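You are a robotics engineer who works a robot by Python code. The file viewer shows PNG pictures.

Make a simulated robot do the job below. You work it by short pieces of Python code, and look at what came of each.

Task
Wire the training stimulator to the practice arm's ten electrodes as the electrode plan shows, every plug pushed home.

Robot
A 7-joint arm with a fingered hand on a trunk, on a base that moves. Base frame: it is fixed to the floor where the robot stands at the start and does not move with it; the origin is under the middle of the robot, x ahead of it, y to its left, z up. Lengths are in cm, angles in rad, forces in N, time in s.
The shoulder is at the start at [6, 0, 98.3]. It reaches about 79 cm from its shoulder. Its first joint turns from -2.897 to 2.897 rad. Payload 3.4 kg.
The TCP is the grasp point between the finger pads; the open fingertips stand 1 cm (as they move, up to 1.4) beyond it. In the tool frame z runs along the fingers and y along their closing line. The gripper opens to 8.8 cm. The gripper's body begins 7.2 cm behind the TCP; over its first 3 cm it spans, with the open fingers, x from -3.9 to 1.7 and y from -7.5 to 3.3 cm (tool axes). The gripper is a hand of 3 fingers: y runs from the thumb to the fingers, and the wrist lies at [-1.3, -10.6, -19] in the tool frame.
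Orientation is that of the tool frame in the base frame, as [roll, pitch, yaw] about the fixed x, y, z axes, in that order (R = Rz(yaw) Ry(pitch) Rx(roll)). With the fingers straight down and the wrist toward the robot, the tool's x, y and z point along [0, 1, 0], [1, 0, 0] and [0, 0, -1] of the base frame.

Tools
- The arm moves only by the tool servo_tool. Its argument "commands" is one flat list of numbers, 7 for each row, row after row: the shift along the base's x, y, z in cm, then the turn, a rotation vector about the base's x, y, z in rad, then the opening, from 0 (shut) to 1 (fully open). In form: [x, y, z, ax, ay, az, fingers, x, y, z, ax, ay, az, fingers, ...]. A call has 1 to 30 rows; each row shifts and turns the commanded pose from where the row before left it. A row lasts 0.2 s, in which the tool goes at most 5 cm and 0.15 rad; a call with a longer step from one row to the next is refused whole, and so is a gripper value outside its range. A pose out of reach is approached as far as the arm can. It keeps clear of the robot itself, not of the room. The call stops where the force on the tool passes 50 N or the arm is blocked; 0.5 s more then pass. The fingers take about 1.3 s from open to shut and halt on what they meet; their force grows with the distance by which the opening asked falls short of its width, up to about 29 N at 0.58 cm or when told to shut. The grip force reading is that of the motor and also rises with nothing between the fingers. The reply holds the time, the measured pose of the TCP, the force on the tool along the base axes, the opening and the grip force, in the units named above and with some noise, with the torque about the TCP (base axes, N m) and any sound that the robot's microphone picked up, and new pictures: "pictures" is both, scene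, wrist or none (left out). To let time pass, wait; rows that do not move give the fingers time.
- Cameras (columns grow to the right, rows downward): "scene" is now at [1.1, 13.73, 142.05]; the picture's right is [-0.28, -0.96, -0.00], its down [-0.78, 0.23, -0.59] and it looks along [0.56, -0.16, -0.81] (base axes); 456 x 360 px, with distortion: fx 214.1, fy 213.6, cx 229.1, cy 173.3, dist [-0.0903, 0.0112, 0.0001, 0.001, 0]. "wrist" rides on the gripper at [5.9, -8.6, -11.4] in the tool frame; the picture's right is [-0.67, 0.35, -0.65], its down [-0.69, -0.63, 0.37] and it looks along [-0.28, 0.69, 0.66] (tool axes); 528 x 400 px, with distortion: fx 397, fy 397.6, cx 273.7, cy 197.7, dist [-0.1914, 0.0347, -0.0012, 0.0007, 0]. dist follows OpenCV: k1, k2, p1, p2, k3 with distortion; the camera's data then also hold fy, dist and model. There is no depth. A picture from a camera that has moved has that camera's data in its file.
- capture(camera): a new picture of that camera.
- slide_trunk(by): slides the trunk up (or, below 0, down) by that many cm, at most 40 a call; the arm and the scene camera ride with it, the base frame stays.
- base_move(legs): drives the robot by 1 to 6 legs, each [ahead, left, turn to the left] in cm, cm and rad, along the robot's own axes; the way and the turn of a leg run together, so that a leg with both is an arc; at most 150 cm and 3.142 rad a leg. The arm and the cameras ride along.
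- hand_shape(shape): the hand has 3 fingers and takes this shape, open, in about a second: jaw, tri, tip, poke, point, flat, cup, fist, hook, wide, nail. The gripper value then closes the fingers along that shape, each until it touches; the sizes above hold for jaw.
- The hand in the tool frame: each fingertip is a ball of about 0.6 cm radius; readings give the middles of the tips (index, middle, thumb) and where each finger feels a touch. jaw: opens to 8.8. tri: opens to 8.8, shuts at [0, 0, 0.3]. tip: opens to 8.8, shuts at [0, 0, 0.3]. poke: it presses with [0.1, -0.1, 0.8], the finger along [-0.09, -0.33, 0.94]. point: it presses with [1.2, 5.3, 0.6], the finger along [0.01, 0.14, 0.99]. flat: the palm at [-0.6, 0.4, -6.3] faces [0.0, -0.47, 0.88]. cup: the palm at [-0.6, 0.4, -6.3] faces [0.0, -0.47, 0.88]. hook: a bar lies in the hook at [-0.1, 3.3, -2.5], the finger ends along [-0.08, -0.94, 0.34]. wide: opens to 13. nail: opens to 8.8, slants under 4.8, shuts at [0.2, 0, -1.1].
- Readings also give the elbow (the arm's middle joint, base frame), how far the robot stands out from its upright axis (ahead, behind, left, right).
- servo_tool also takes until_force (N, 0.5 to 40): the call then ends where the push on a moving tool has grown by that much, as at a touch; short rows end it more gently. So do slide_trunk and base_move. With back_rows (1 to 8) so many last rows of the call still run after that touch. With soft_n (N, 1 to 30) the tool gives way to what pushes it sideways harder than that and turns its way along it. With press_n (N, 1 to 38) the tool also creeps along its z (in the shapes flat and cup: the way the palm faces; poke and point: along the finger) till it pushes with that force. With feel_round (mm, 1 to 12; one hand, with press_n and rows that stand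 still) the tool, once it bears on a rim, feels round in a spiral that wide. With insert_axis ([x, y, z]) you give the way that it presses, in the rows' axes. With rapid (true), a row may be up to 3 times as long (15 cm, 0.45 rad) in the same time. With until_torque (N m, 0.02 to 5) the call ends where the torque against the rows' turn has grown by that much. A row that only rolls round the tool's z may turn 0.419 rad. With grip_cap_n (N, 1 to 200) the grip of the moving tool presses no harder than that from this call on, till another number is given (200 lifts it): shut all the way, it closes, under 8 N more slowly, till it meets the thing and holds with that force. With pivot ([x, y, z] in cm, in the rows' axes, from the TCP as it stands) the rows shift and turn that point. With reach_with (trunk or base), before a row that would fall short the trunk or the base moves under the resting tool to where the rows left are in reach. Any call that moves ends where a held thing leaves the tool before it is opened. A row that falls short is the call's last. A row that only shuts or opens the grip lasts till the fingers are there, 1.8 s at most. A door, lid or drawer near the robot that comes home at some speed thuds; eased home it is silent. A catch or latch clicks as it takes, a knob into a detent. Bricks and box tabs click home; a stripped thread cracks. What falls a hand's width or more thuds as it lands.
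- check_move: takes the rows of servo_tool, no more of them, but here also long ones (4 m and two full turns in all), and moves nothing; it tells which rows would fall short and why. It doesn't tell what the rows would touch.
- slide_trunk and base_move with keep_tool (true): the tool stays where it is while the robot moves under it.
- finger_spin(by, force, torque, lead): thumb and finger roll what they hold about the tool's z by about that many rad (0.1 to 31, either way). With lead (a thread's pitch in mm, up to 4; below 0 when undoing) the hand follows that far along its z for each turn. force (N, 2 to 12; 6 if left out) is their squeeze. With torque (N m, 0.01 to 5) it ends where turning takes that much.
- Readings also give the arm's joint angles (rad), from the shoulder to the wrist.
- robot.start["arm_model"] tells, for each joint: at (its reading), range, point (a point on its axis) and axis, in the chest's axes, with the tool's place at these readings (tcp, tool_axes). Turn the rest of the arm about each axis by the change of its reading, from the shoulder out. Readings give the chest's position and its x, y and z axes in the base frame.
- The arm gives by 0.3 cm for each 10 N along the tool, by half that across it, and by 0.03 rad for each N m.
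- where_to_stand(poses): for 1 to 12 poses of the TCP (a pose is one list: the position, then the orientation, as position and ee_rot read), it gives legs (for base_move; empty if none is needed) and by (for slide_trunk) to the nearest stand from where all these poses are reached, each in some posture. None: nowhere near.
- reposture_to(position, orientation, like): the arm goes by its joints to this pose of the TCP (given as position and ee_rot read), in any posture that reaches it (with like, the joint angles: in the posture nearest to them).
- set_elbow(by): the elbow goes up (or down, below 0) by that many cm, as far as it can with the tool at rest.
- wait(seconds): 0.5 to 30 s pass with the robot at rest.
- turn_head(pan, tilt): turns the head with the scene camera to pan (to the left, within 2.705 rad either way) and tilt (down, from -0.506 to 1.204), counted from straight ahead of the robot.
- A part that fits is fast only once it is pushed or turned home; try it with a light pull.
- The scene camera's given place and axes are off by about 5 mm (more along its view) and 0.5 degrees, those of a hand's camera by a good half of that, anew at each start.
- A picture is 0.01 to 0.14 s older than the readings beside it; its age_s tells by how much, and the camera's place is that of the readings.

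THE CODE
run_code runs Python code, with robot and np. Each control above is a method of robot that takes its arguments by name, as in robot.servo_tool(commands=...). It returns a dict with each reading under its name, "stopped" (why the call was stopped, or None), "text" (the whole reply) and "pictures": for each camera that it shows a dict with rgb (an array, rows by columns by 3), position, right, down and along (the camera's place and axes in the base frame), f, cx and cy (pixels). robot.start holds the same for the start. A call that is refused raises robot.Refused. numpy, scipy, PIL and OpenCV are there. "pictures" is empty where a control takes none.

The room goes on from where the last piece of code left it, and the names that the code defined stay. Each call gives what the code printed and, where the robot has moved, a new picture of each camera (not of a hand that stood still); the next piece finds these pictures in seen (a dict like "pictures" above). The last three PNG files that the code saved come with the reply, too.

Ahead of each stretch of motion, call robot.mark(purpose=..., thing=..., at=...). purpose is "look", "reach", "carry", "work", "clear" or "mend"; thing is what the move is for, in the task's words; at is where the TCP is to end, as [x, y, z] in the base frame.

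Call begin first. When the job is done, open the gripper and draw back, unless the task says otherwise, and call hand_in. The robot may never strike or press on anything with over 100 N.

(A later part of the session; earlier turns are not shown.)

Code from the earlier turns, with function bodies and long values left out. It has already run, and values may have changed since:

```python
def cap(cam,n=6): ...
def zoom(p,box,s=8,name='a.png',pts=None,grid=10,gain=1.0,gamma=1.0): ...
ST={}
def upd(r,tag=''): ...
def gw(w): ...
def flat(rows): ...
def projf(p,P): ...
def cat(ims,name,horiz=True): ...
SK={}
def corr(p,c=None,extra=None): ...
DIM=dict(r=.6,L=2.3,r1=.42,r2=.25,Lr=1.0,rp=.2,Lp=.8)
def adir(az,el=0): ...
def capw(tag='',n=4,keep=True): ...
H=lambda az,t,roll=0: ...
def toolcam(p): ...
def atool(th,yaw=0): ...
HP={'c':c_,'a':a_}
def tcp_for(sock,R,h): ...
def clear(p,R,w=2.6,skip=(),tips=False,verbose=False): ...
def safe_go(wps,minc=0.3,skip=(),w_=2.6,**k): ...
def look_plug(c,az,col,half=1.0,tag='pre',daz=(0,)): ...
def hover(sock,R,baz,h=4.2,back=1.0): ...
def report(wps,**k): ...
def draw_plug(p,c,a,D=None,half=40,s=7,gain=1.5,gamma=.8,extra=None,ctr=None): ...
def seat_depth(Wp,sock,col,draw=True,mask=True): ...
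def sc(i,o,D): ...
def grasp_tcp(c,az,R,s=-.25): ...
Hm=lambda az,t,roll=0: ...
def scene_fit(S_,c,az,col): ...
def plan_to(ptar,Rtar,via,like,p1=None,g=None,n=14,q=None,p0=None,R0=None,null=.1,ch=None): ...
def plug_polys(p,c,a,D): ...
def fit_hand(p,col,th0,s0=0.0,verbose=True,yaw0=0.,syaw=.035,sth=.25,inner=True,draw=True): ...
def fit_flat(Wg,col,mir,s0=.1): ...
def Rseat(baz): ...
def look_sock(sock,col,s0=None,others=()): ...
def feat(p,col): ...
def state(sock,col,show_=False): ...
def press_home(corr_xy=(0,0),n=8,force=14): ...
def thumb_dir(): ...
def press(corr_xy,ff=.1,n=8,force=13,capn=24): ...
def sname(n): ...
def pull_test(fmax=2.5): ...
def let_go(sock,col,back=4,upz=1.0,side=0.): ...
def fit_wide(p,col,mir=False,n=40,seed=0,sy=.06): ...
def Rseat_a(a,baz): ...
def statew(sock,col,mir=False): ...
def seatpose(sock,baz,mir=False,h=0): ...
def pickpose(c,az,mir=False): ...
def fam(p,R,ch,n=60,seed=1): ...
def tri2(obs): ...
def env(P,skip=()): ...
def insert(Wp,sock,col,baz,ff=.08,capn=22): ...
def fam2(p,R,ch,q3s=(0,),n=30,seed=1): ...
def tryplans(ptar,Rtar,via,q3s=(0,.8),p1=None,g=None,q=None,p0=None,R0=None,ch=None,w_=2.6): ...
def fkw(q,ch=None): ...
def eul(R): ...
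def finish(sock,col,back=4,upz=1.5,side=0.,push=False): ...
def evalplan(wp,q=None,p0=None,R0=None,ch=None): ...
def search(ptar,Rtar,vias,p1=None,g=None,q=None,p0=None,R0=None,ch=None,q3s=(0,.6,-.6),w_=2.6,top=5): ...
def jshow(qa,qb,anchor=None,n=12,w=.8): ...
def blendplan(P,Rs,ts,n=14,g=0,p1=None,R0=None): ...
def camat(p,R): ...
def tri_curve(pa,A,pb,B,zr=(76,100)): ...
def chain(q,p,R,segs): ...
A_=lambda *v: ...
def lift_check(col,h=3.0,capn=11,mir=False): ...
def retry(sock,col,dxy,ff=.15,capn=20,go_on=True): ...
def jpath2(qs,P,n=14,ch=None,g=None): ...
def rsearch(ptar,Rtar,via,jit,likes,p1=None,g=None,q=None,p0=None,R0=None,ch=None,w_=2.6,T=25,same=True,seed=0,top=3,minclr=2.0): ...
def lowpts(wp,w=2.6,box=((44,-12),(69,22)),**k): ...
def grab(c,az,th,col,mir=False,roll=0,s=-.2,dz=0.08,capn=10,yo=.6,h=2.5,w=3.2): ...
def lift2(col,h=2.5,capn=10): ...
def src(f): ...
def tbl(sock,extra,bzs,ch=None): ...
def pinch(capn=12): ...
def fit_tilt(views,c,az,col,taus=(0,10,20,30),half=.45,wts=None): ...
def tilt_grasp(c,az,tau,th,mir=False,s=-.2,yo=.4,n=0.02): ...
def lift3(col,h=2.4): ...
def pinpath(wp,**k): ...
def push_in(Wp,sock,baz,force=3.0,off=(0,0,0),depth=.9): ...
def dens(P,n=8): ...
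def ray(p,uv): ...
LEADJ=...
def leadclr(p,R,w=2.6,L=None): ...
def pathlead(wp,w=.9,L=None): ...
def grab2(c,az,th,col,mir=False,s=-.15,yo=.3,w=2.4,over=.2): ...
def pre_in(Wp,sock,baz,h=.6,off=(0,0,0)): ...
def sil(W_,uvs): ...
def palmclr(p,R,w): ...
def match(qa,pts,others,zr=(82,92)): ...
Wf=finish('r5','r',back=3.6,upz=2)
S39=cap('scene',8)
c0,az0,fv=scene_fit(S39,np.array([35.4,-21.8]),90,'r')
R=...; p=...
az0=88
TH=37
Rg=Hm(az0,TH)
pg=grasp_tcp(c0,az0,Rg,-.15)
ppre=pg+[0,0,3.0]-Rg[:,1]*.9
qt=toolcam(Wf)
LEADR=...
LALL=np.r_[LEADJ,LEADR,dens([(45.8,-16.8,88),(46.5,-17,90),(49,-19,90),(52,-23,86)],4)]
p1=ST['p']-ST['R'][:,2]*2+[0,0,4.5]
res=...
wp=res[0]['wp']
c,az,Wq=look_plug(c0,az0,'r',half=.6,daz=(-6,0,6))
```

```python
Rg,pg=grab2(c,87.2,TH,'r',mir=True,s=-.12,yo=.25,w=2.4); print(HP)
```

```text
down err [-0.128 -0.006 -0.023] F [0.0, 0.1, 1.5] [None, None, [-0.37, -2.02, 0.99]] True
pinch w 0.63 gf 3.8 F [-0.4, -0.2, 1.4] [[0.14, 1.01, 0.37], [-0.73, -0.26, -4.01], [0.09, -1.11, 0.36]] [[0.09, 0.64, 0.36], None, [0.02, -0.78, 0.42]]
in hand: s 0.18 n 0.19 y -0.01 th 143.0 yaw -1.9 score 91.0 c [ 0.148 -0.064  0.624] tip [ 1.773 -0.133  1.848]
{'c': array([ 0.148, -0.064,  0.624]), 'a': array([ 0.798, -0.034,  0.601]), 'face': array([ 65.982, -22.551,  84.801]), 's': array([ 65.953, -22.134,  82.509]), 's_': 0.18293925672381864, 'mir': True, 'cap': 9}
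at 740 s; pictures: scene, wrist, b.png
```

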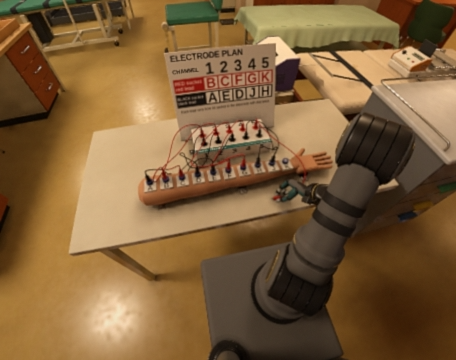

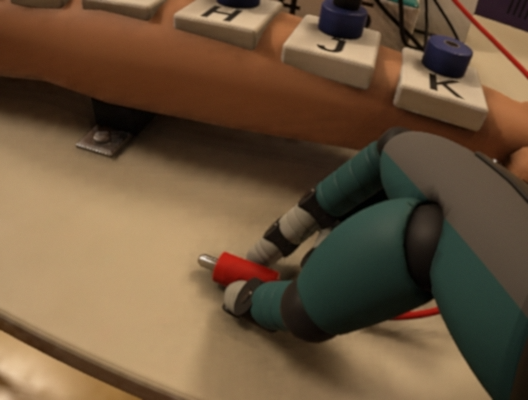

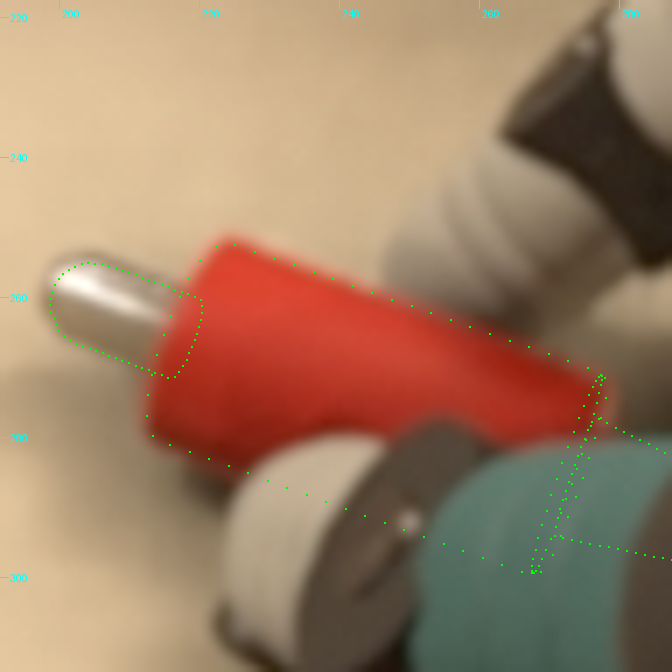

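```python
baz=-163
robot.mark(purpose='carry',thing='red channel 5 lead plug to electrode K',at=list(seatpose('K',baz,True,3.4)[0]))
lift3('r')
Rs=Rseat(baz); ph=hover('K',Rs,baz,h=3.4,back=.8); print(ph,clear(tcp_for('K',Rs,-.85),Rs,2.6,skip=('K',),verbose=True),leadclr(tcp_for('K',Rs,-.85),Rs,2.6,LALL[:len(LEADJ)]))
res=rsearch(ph,Rs,[(37,-24,87),(41,-27,91)],np.array([1.5,2,1.5]),[[.8,.5,0,1.85,-2.07,-1.38,-.46]],p1=ST['p']+[0,0,2],g=0,w_=.9,T=20)
wp=res[0]['wp']; print(pinpath(wp)); print(pathlead(wp,.9,LEADJ))
```

```text
lifted None gf 2.7 w 0.77 [[-0.06, 0.98, 0.41], [-0.7, -0.3, -4.58], [0.0, -1.12, 0.24]] [[0.05, 0.57, 0.36], None, [0.0, -0.69, 0.15]]
in hand: s 0.25 n 0.11 y 0.01 th 144.5 yaw -2.7 score 92.5 c [ 0.11  -0.068  0.556] tip [ 1.766 -0.162  1.736]
[ 44.83  -27.539  89.818] [(2.3, 'pads', 'idx'), (2.6, 'plugs', 'idx'), (4.1, 'parm', 'idx')] (3.4, 'idx', [46.0, -22.0, 88.0])
rows 20 err 0.000 m 0.21 dq 0.06 minq2 0.34 [ 0.8   0.51 -0.06  1.8  -2.11 -1.52 -0.37] (3.3, 1, 'pads', 'idx') [[36.0, -22.0, 88.0], [42.0, -28.0, 91.0]]
rows 20 err 0.000 m 0.21 dq 0.06 minq2 0.34 [ 0.81  0.51 -0.05  1.8  -2.11 -1.52 -0.37] (3.3, 1, 'pads', 'idx') [[36.0, -22.0, 88.0], [42.0, -28.0, 91.0]]
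rows 20 err 0.000 m 0.21 dq 0.06 minq2 0.33 [ 0.8   0.51 -0.06  1.8  -2.11 -1.52 -0.37] (3.3, 1, 'pads', 'idx') [[37.0, -22.0, 88.0], [42.0, -28.0, 90.0]]
[([36, -22, 79], [0.0, 1.0, 0.0]), ([36, -22, 83], [-0.2, 1.0, -0.0]), ([36, -22, 86], [-0.4, 0.9, -0.2]), ([36, -22, 88], [-0.5, 0.7, -0.4]), ([37, -23, 89], [-0.5, 0.6, -0.6]), ([40, -27, 90], [-0.4, 0.4, -0.9]), ([43, -28, 91], [-0.1, 0.2, -1.0])]
[(4.2, 'idx', [46.0, -22.0, 89.0], 20), (4.8, 'idx', [46.0, -22.0, 89.0], 19), (6.0, 'idx', [46.0, -22.0, 89.0], 18)]
at 741 s; pictures: scene, wrist, a.png
```

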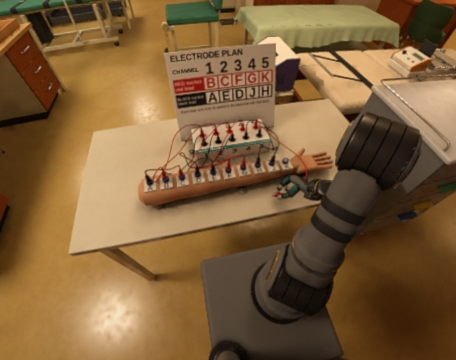

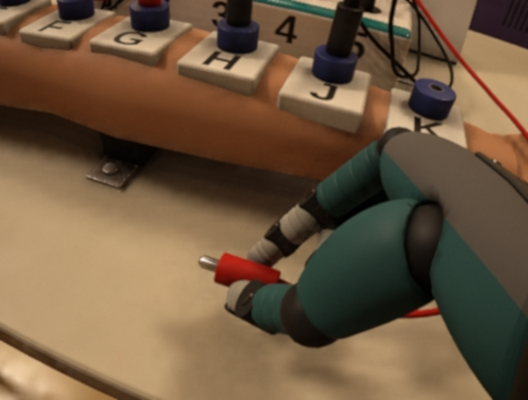

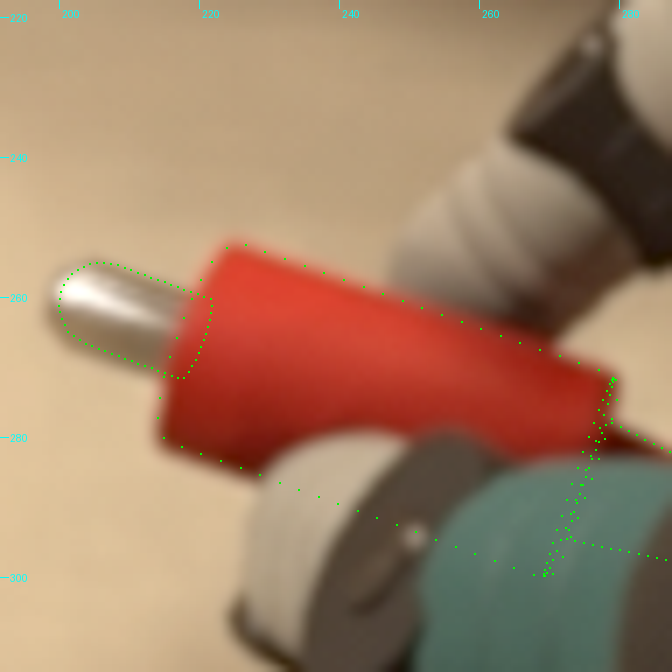

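```python
r=safe_go(wp,w_=.9,v=3.0,w=.12,grip_cap_n=7); print(r['fingertips'],r.get('touch'))
if not r['stopped']: Wp=look_sock('K','r',others=())
```

```text
20 every row is in reach
clearance [(3.3, 1, 'pads', 'idx'), (3.5, 20, 'plugs', 'idx'), (3.7, 2, 'pads', 'idx')]
t 746.4 rows 22 stop None p [44.71, -27.51, 89.81] err [-0.12  0.03 -0.01] [-0.004  0.     0.006] F [0.1, -0.1, 0.4] w 0.94 gf 3.6 q [ 0.78  0.51 -0.08  1.8  -2.1  -1.53 -0.37] 
[[0.14, 1.04, 0.35], [-0.7, -0.3, -4.58], [-0.02, -1.21, 0.18]] [[0.06, 0.56, 0.29], None, [-0.01, -0.69, 0.2]]
in hand: s 0.26 n 0.27 y 0.05 th 147.4 yaw -2.7 score 70.7 c [ 0.133 -0.05   0.633] tip [ 1.846 -0.146  1.727]
K [0.158 0.077 0.   ]
axis [-0.048 -0.018 -0.999]
at 747 s; pictures: scene, wrist, a.png
```

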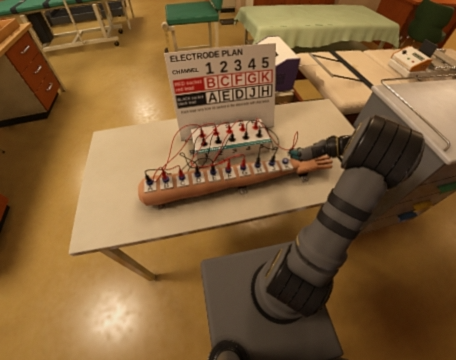

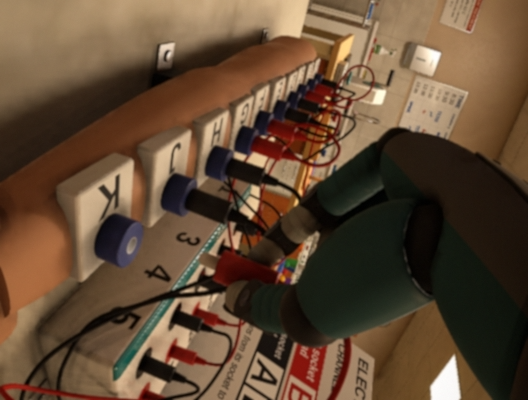

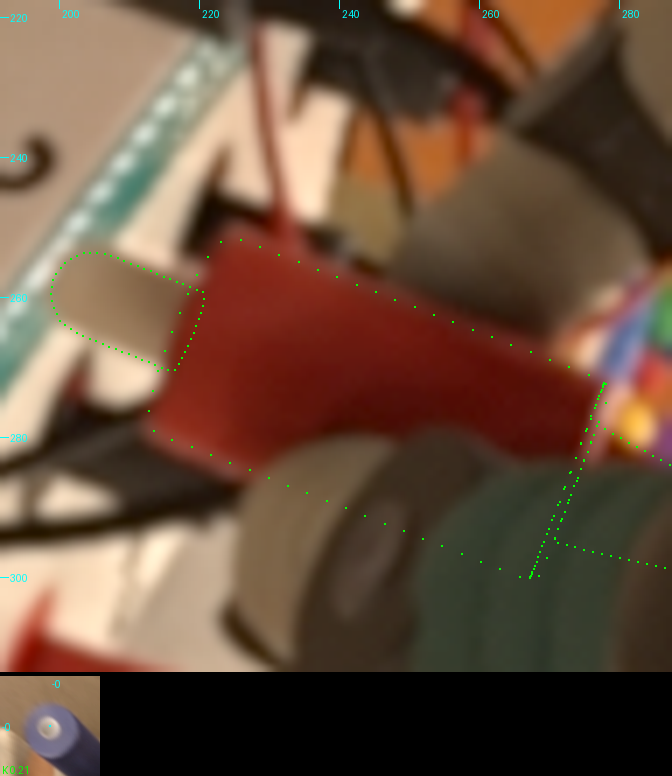

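```python
HP['c']=np.array([.12,-.06,.59]); HP['a']=atool(np.radians(146),np.radians(-2.7)); HP['cap']=10; print(HP['a'])
robot.mark(purpose='work',thing='red lead plug into electrode K',at=list(tcp_for('K',Rseat(baz),-.85)))
r=pre_in(Wp,'K',baz,h=.6); s=state('K','r'); s['im'].save('a.png')
zoom(s['W'],[120,200,300,330],5,'b.png',gain=1.8,gamma=.7,grid=20,pts=projf(corr(s['W']),HP['s']))
```

```text
[ 0.828 -0.047  0.559]
  pin [-0.01 -0.12  0.62] rear [ 0.1  -0.13] s 0.17 th 148 yaw -2 dTCP [ 0.09 -0.13  0.65] F [0.5, 0.2, -0.4] gf 4.1 thumb x 0.12
at 748 s; pictures: scene, wrist, a.png, b.png
```

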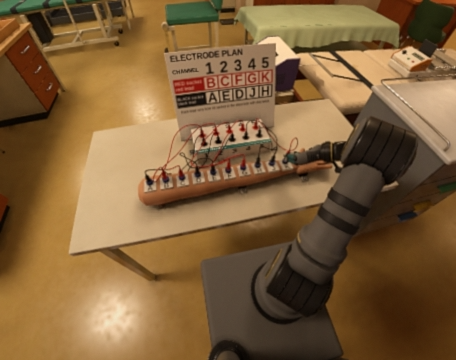

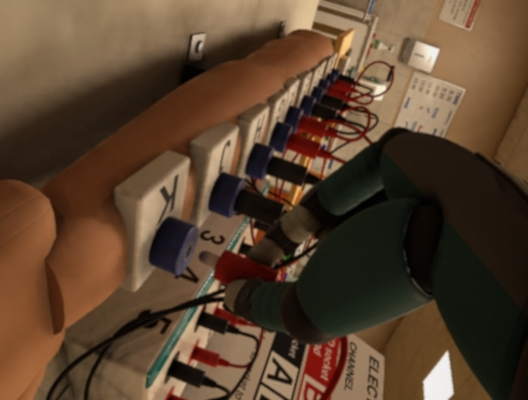

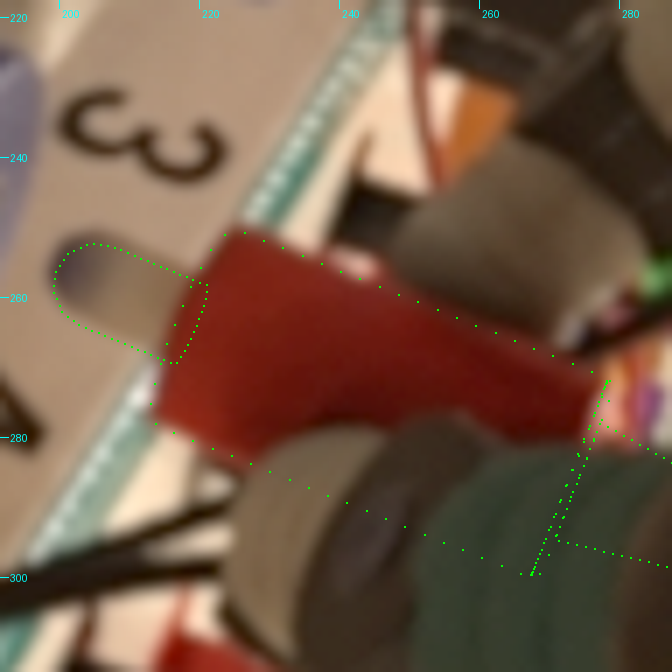

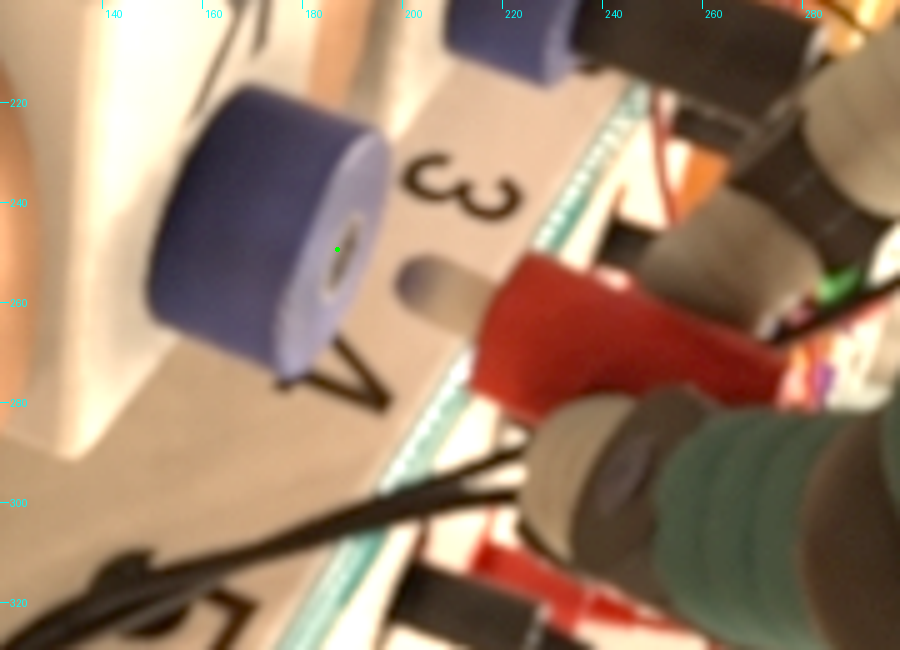

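```python
r=upd(robot.servo_tool(commands=flat([[.02,.05,-.2,0,0,0,0],[.01,.02,-.15,0,0,0,0]]+[[0,0,-.14,0,0,0,0]]*7),pictures='none',until_force=3)); print(r['stopped'],r.get('heard'))
s=state('K','r'); s['im'].save('a.png'); print(r['fingertips'],r['touch']); zoom(s['W'],[140,200,300,330],5,'b.png',gain=1.8,gamma=.7,grid=20)
```

```text
stopped in row 8: the force on the tool changed by as much as was asked; the commanded pose now lies on the row's line, as far along as the tool got None
  pin [-0.08 -0.11 -0.06] rear [0.33 0.04] s 0.17 th 154 yaw -3 dTCP [ 0.19  0.01 -0.09] F [0.0, 0.1, 0.0] gf 7.2 thumb x 0.05 
[[0.08, 0.86, 0.36], [-0.73, -0.14, -4.89], [0.05, -1.08, 0.21]] [[0.05, 0.6, 0.31], None, [0.07, -0.77, 0.33]]
at 750 s; pictures: scene, wrist, a.png, b.png
```

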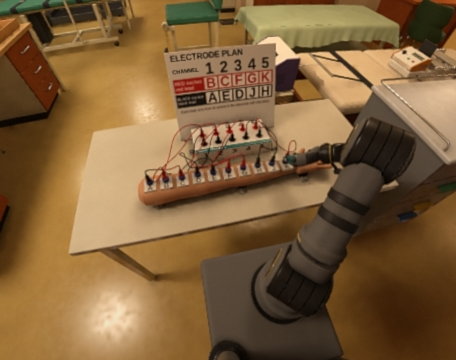

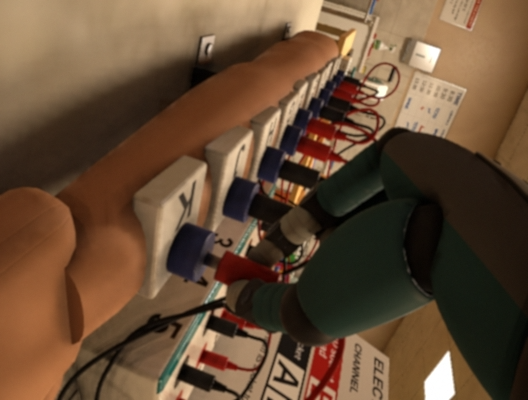

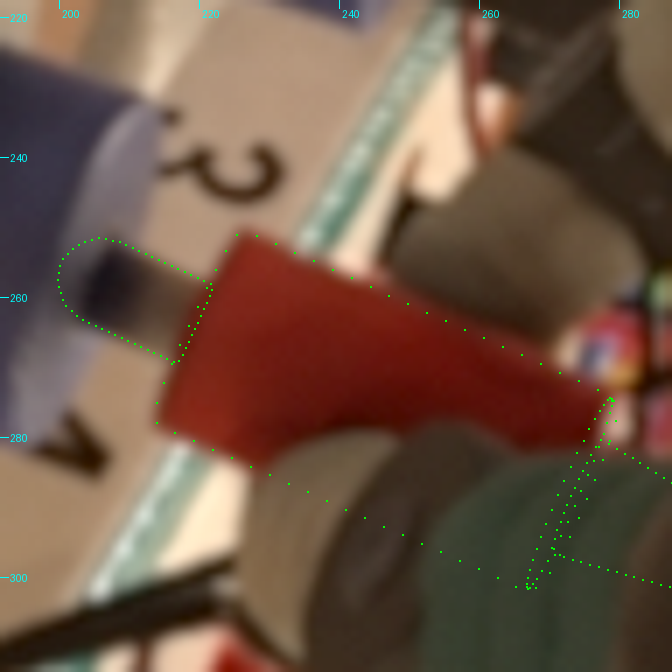

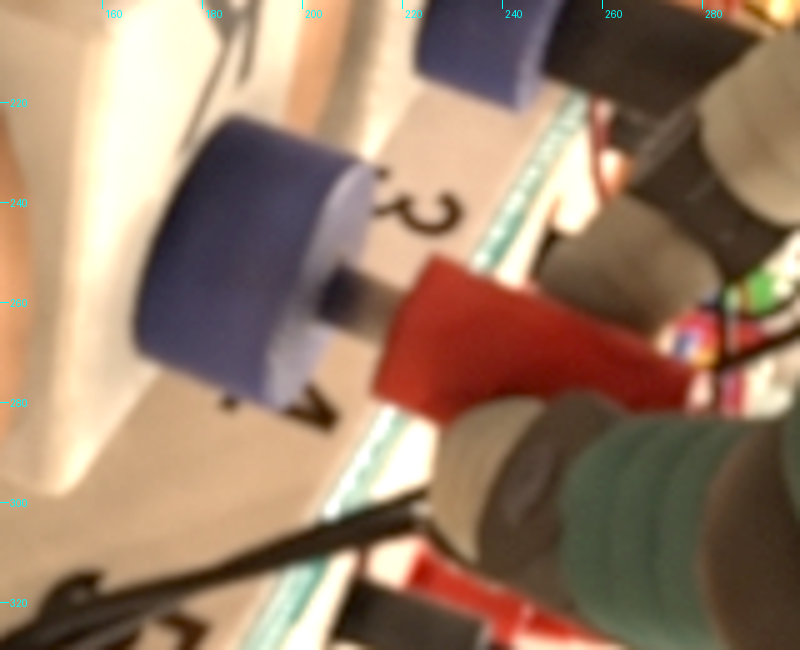

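```python
r=press([-.18,-.02],.1,n=8,force=13,capn=20); s=state('K','r'); s['im'].save('a.png'); print(r['fingertips'],r['touch']); zoom(s['W'],[140,200,300,330],5,'b.png',gain=1.8,gamma=.7,grid=20)
```

```text
press: no stop snap
  pin [-0.07 -0.08 -0.74] rear [-0.28 -0.09] s 0.03 th 143 yaw -4 dTCP [-0.15 -0.09 -1.06] F [-0.8, -0.5, 10.0] gf 20.2 thumb x -0.22 snap
[[0.08, 0.86, 0.36], [-0.73, -0.14, -4.89], [-0.22, -0.98, 0.2]] [[0.08, 0.61, 0.28], None, [-0.1, -0.59, 0.19]]
at 752 s; pictures: scene, wrist, a.png, b.png
```

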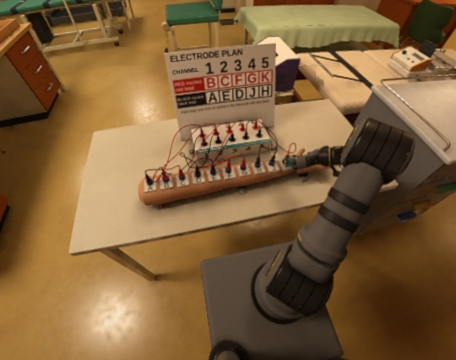

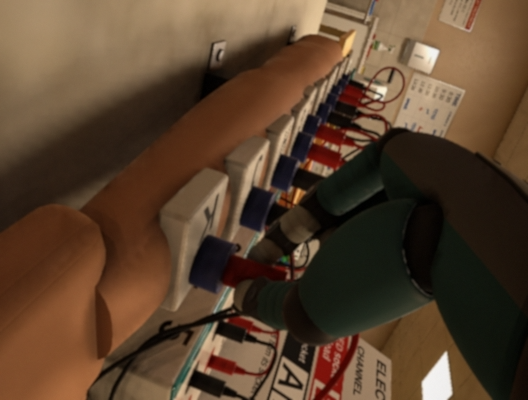

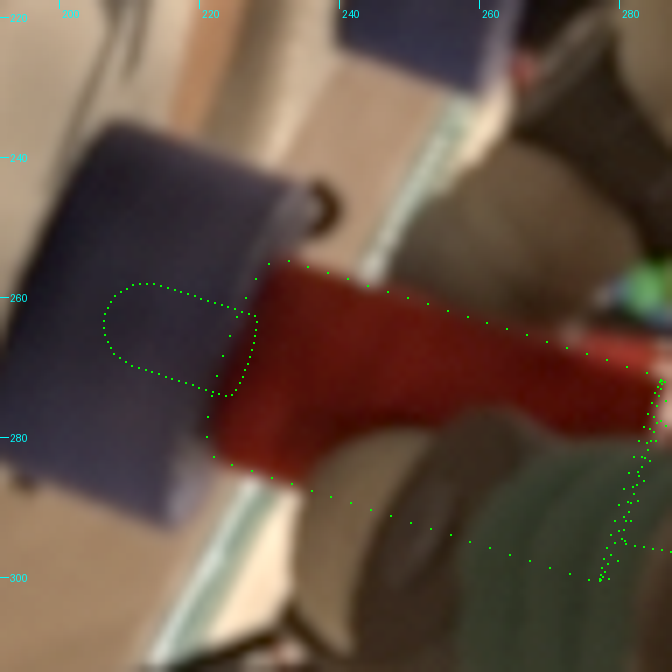

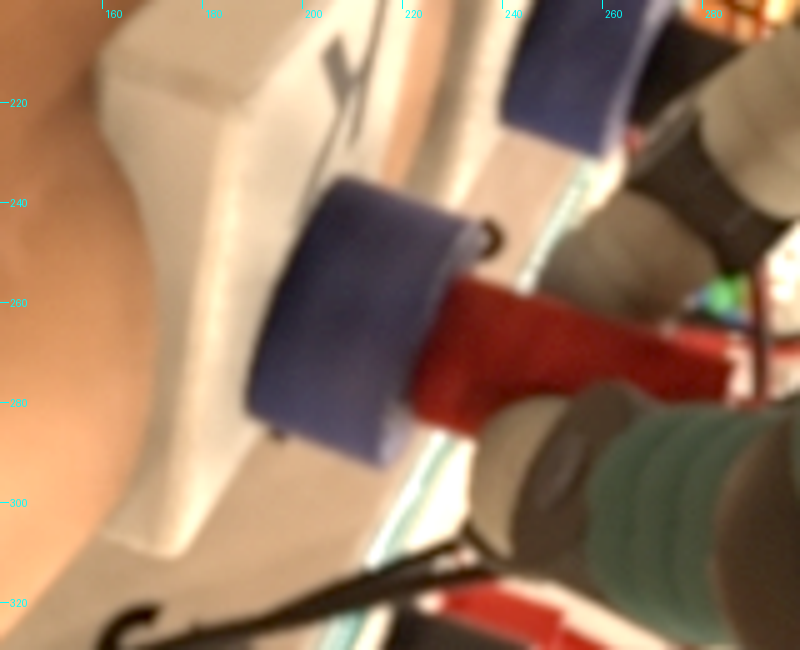

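```python
Wf=finish('K','r',back=3.4,upz=2)
if Wf is not None:
    WK=capw('final',10,keep=False)
    zoom(WK,[90,40,400,400],3.6,'b.png',gain=1.7,gamma=.7,grid=0)
    COL={'A':'k','B':'r','C':'r','D':'k','E':'k','F':'r','G':'r','H':'k','J':'k','K':'r'}
    for n in 'KJHGF': seat_depth(WK,n,COL[n],False)
```

```text
pull [-2.7] dTCP [ 0.1  -0.25 -0.92] 
K gap 0.08 score 22.6
released [42.88, -28.35, 89.42] [0.6, 0.1, 0.5] None None
K gap 0.10 score 47.9
K gap 0.10 score 48.2
J gap 0.06 score 52.9
H gap 0.10 score 64.5
G gap 0.06 score 59.2
F gap 0.02 score 53.0
at 756 s; pictures: scene, wrist, a.png, b.png
```

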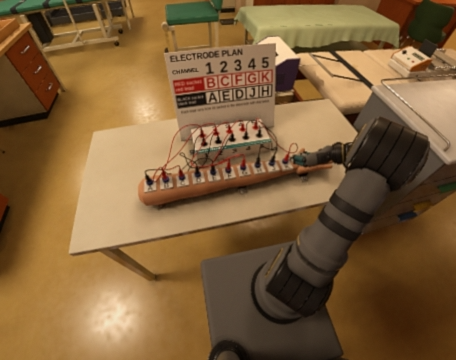

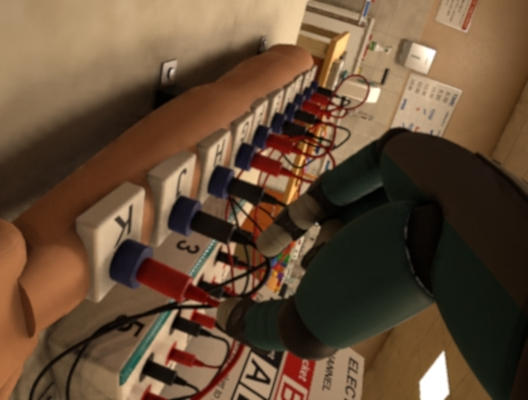

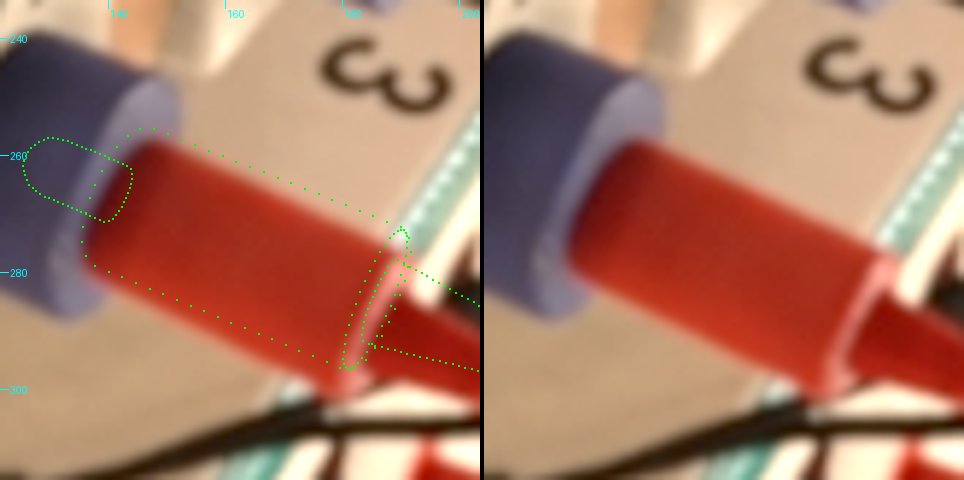

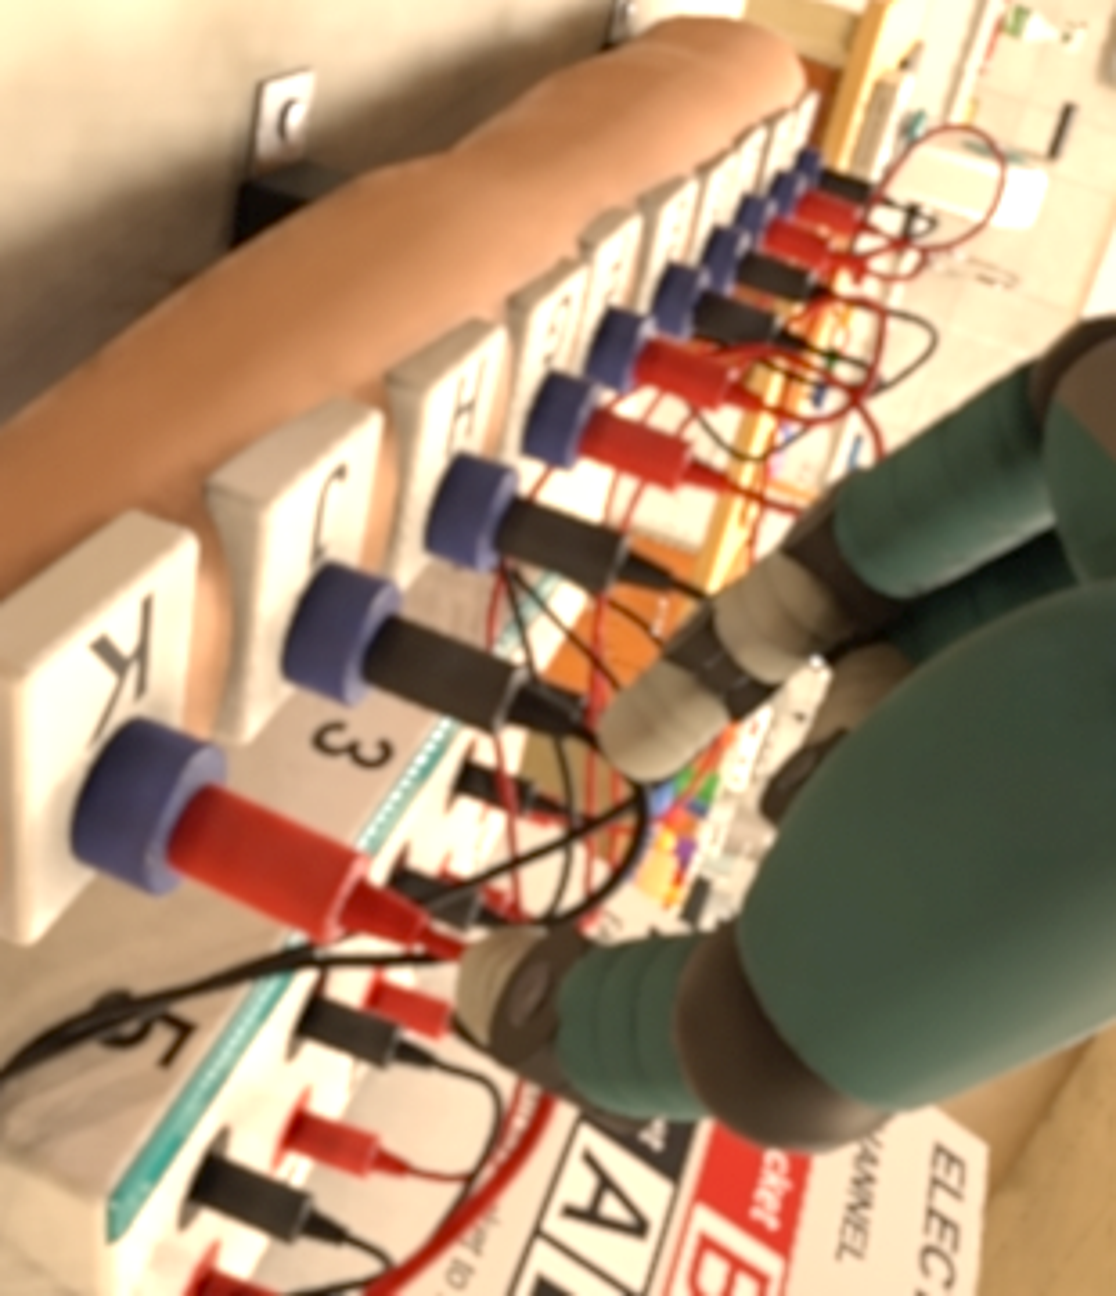

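```python
zt=ST['R'][:,2]; p0=ST['p'].copy()
wp=[(p0-zt*3.5+[0,0,.8],ST['R'],gw(3.5)),(p0-zt*9+[-1,-1,4],ST['R'],1.0),(np.array([29.,-34,102]),ST['R'],1.0)]
Q=report(wp); print(Q[:,1].min())
robot.mark(purpose='clear',thing='the wired stimulator and practice arm',at=list(wp[-1][0]))
r=safe_go(wp,w_=6,v=3.5)
WZ=capw('final',10,keep=False); SZ=cap('scene',12)
zoom(corr(SZ),[130,95,340,215],6,'a.png',gain=1.15,gamma=.9,grid=0)
zoom(WZ,[0,0,528,400],2.2,'b.png',gain=1.5,gamma=.75,grid=0)
```

```text
end [ 1.05  0.24 -0.27  1.78 -2.32 -2.01 -0.4 ] err 0.007 margin [1.82 1.6  2.3  0.69 0.54 0.   2.57] dq 0.05 elbow [ 11. -20. 123.] minel 121
0.2401792579201452
6 every row is in reach
clearance [(5.2, 1, 'plugs', 'idx'), (8.5, 2, 'plugs', 'idx'), (9.0, 3, 'table', 'idx')]
t 757.6 rows 7 stop None p [29.18, -33.81, 102.04] err [0.18 0.19 0.04] [ 0.002 -0.001 -0.   ] F [0.4, 0.5, 0.1] w 7.69 gf 0.0 q [ 1.03  0.24 -0.28  1.78 -2.32 -2.01 -0.4 ]
at 760 s; pictures: scene, wrist, a.png, b.png
```

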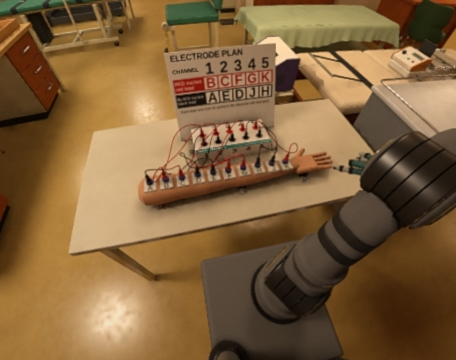

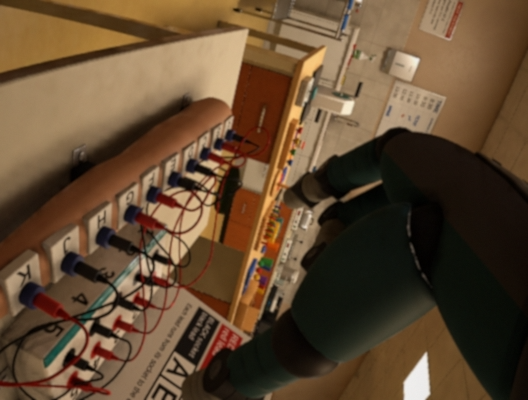

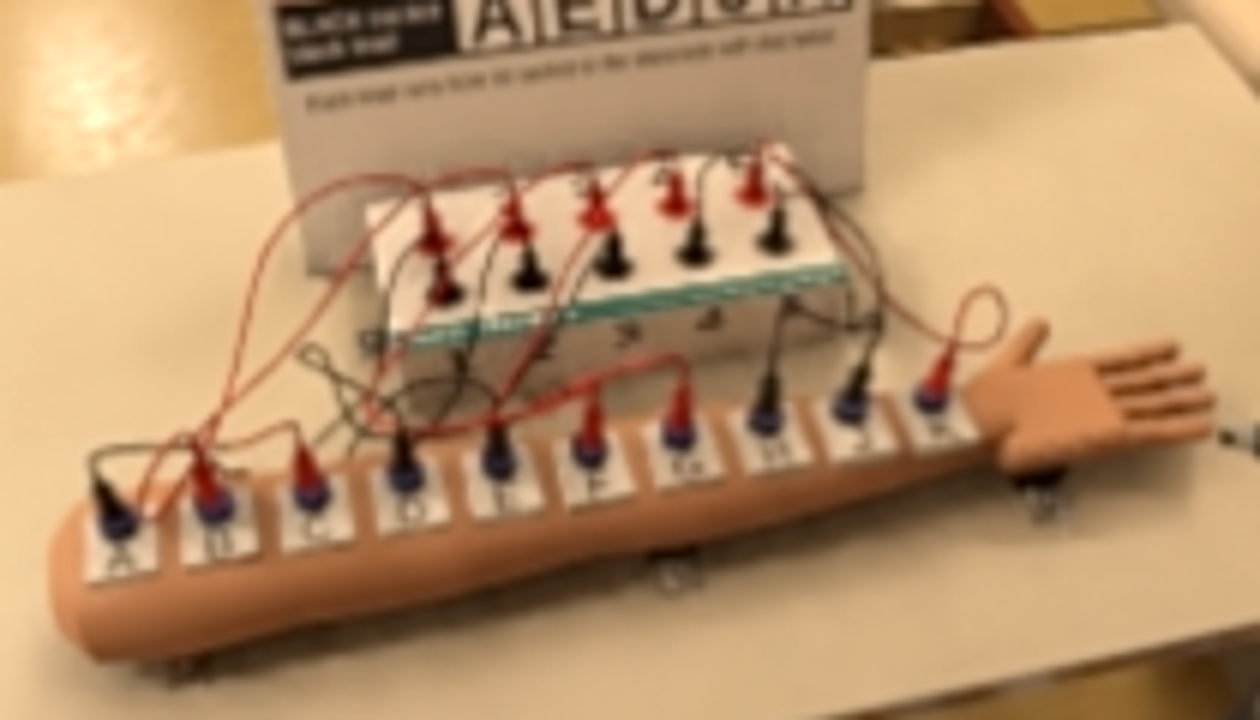

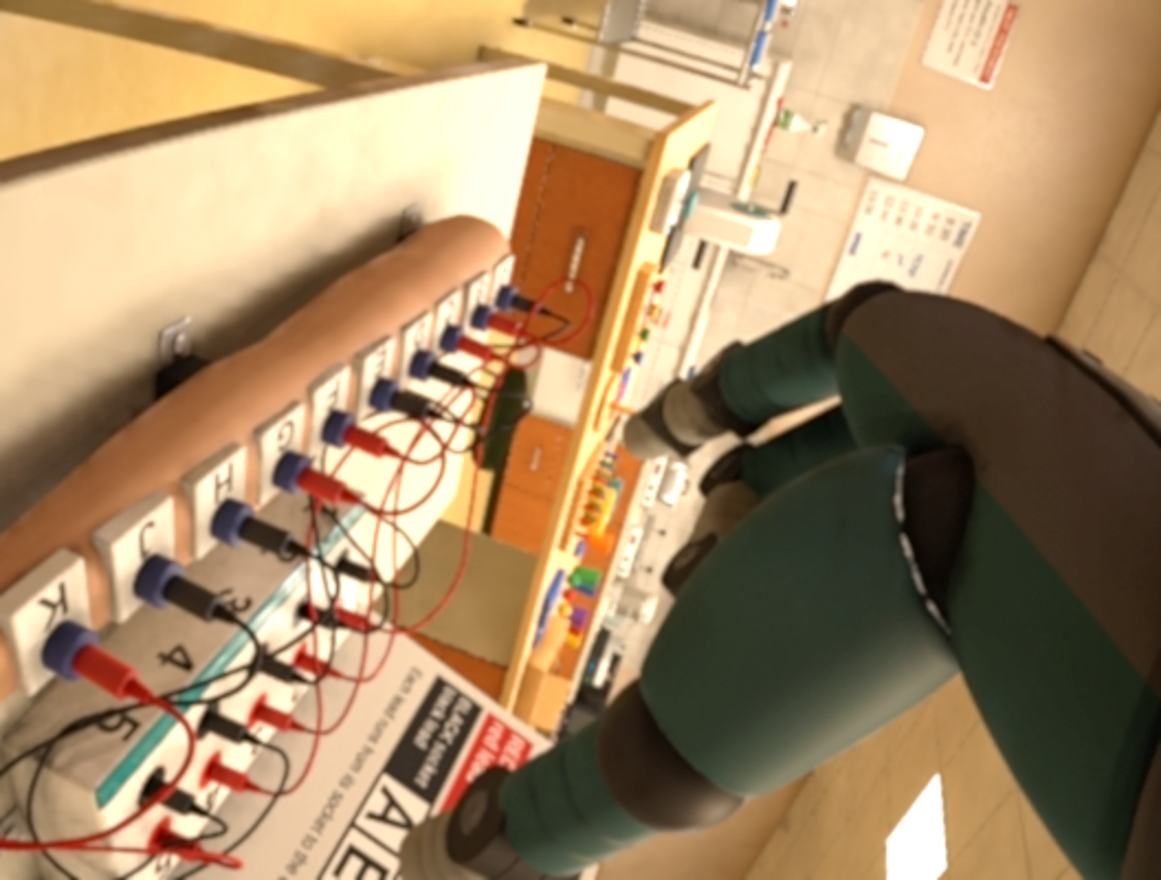

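```python
COL.update({'r%d'%i:'r' for i in range(1,6)}); COL.update({'b%d'%i:'k' for i in range(1,6)})
def tile(W_,n,sz=230):
    q=corr(W_); c=SK[n]+[0,0,DIM['L']/2]; hf=int(np.clip(3.0*q['f']/np.linalg.norm(c-q['position']),12,60))
    return draw_plug(q,c,np.array([0,0,-1.]),half=hf,s=sz/2/hf,gain=1.7,gamma=.7)
names=['b1','b2','b3','b4','b5','r1','r2','r3','r4','r5']
for W_,fn in ((WK,'a.png'),(WZ,'b.png')):
    cat([cat([tile(W_,n) for n in names[:5]],None),cat([tile(W_,n) for n in names[5:]],None)],fn,False)
cat([cat([tile(WK,n) for n in 'ABCDE'],None),cat([tile(WK,n) for n in 'FGHJK'],None)],'c.png',False)
for n in names+list('ABCDE'): seat_depth(WZ,n,COL[n],False,False)
```

```text
b1 gap -0.10 score 24.2
b2 gap -0.06 score 27.4
b3 gap 0.02 score 29.3
b4 gap -0.08 score 36.5
b5 gap -0.02 score 29.5
r1 gap -0.04 score 31.7
r2 gap -0.30 score 38.1
r3 gap -0.08 score 46.4
r4 gap -0.16 score 48.8
r5 gap -0.08 score 45.8
A gap -0.14 score 15.0
B gap -0.06 score 30.8
C gap 0.38 score 19.6
D gap -0.12 score 21.1
E gap -0.08 score 30.5
at 760 s; pictures: a.png, b.png, c.png
```

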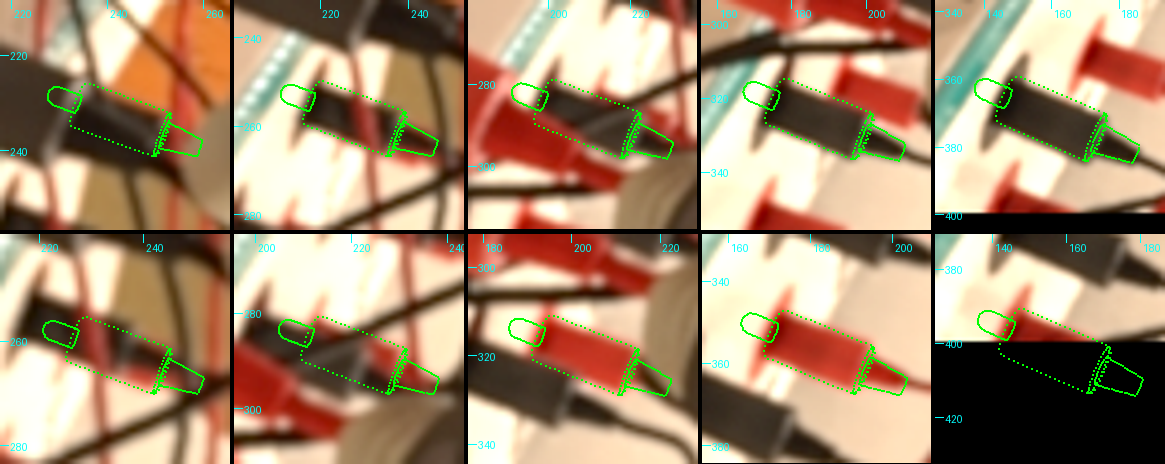

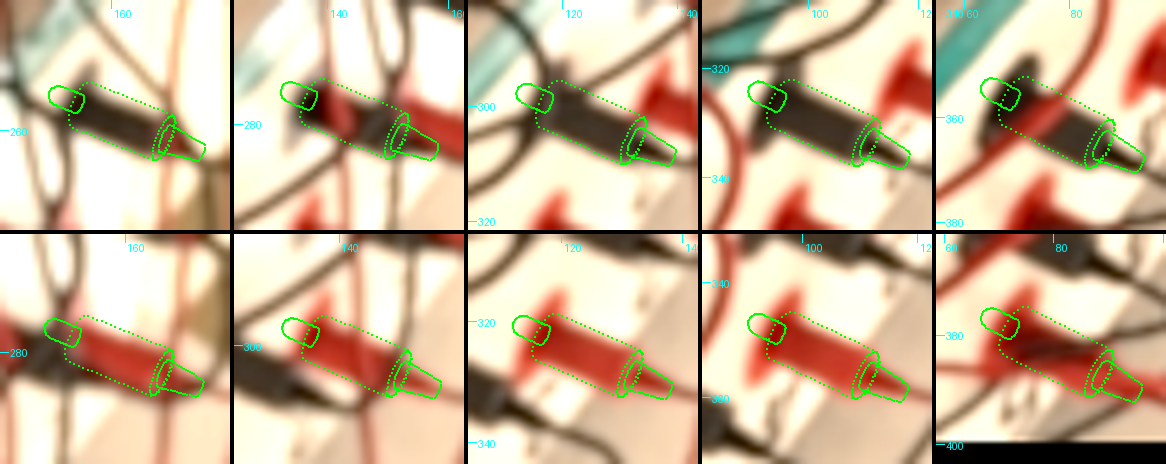

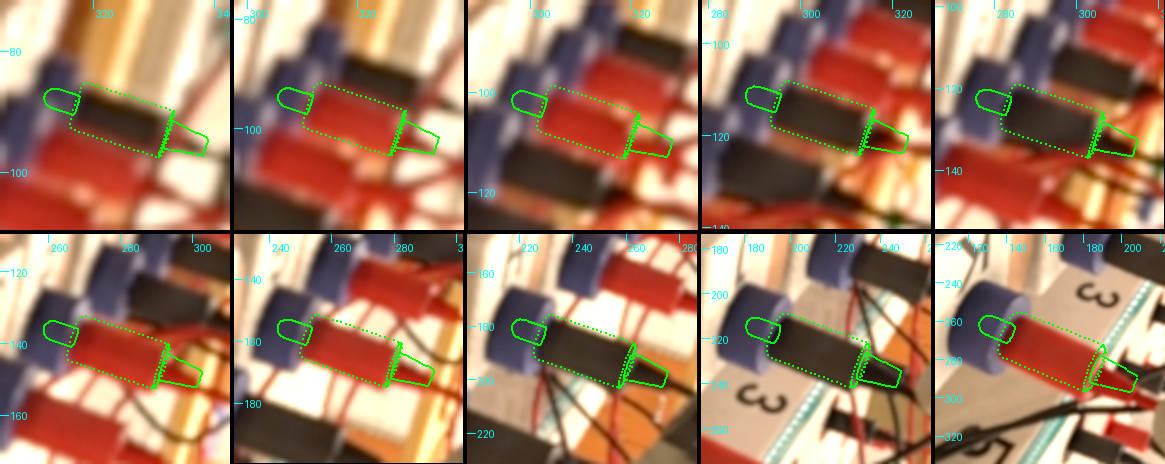

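```python
ims=[]
for W_ in (WK,Wp,WZ):
    g_,im=seat_depth(W_,'C','r',True,False); ims.append(im)
cat(ims,'a.png',False); print(ST['r']['grip_width'],ST['r'].get('touch'),ST['p'])
```

```text
C gap 0.04 score 20.8
C gap 0.02 score 30.0
C gap 0.38 score 19.6
7.69 None [ 29.199 -33.779 101.987]
at 760 s; pictures: a.png
```

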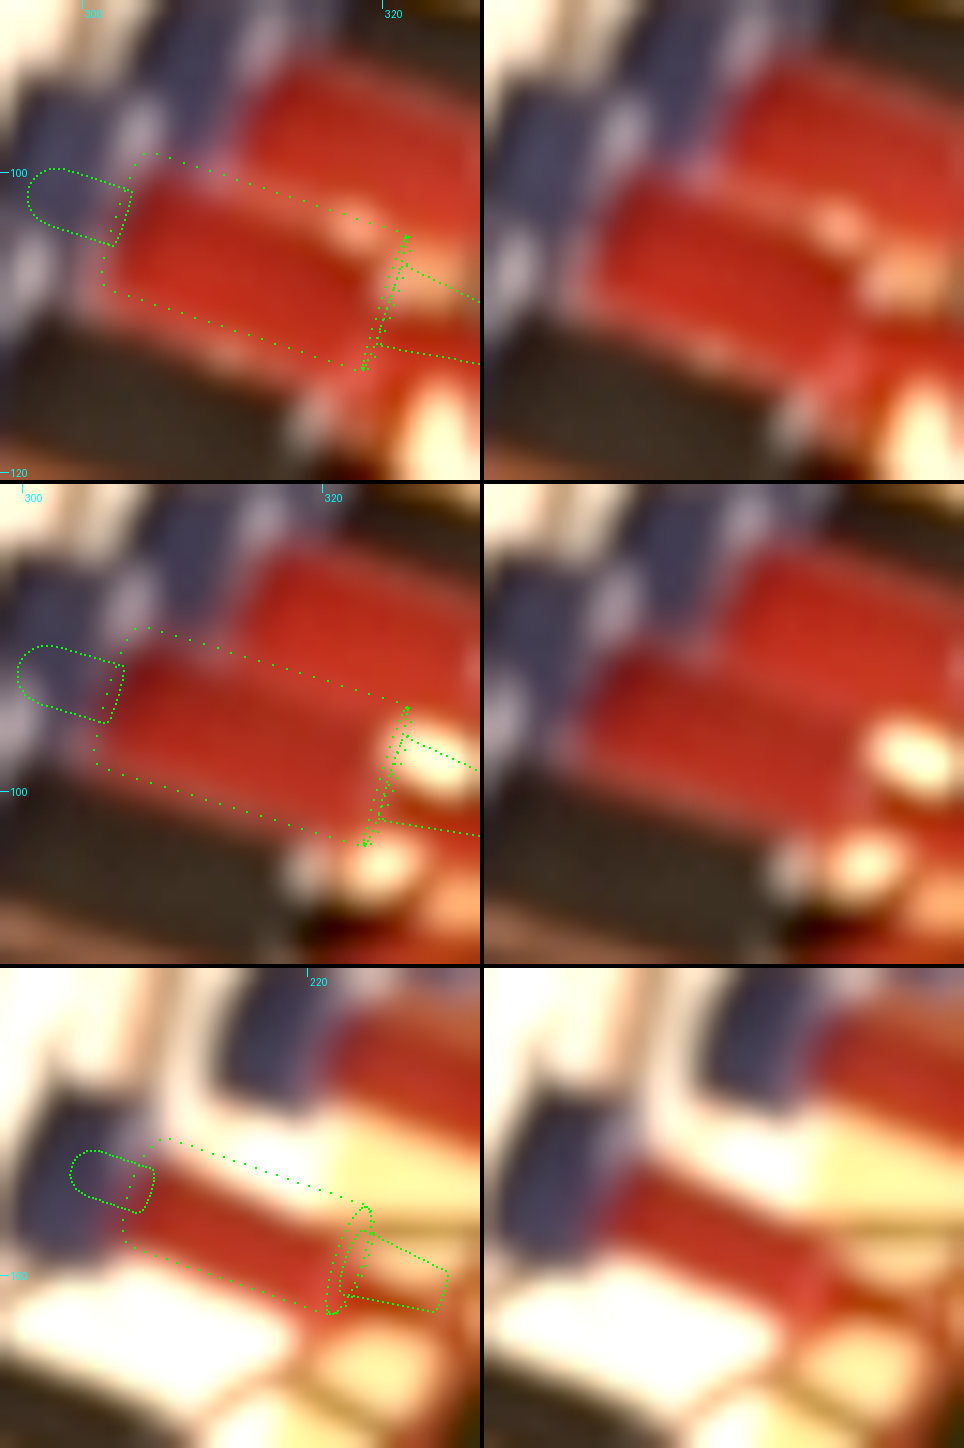

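Request:
hand_in()

```text
Handed in.
```

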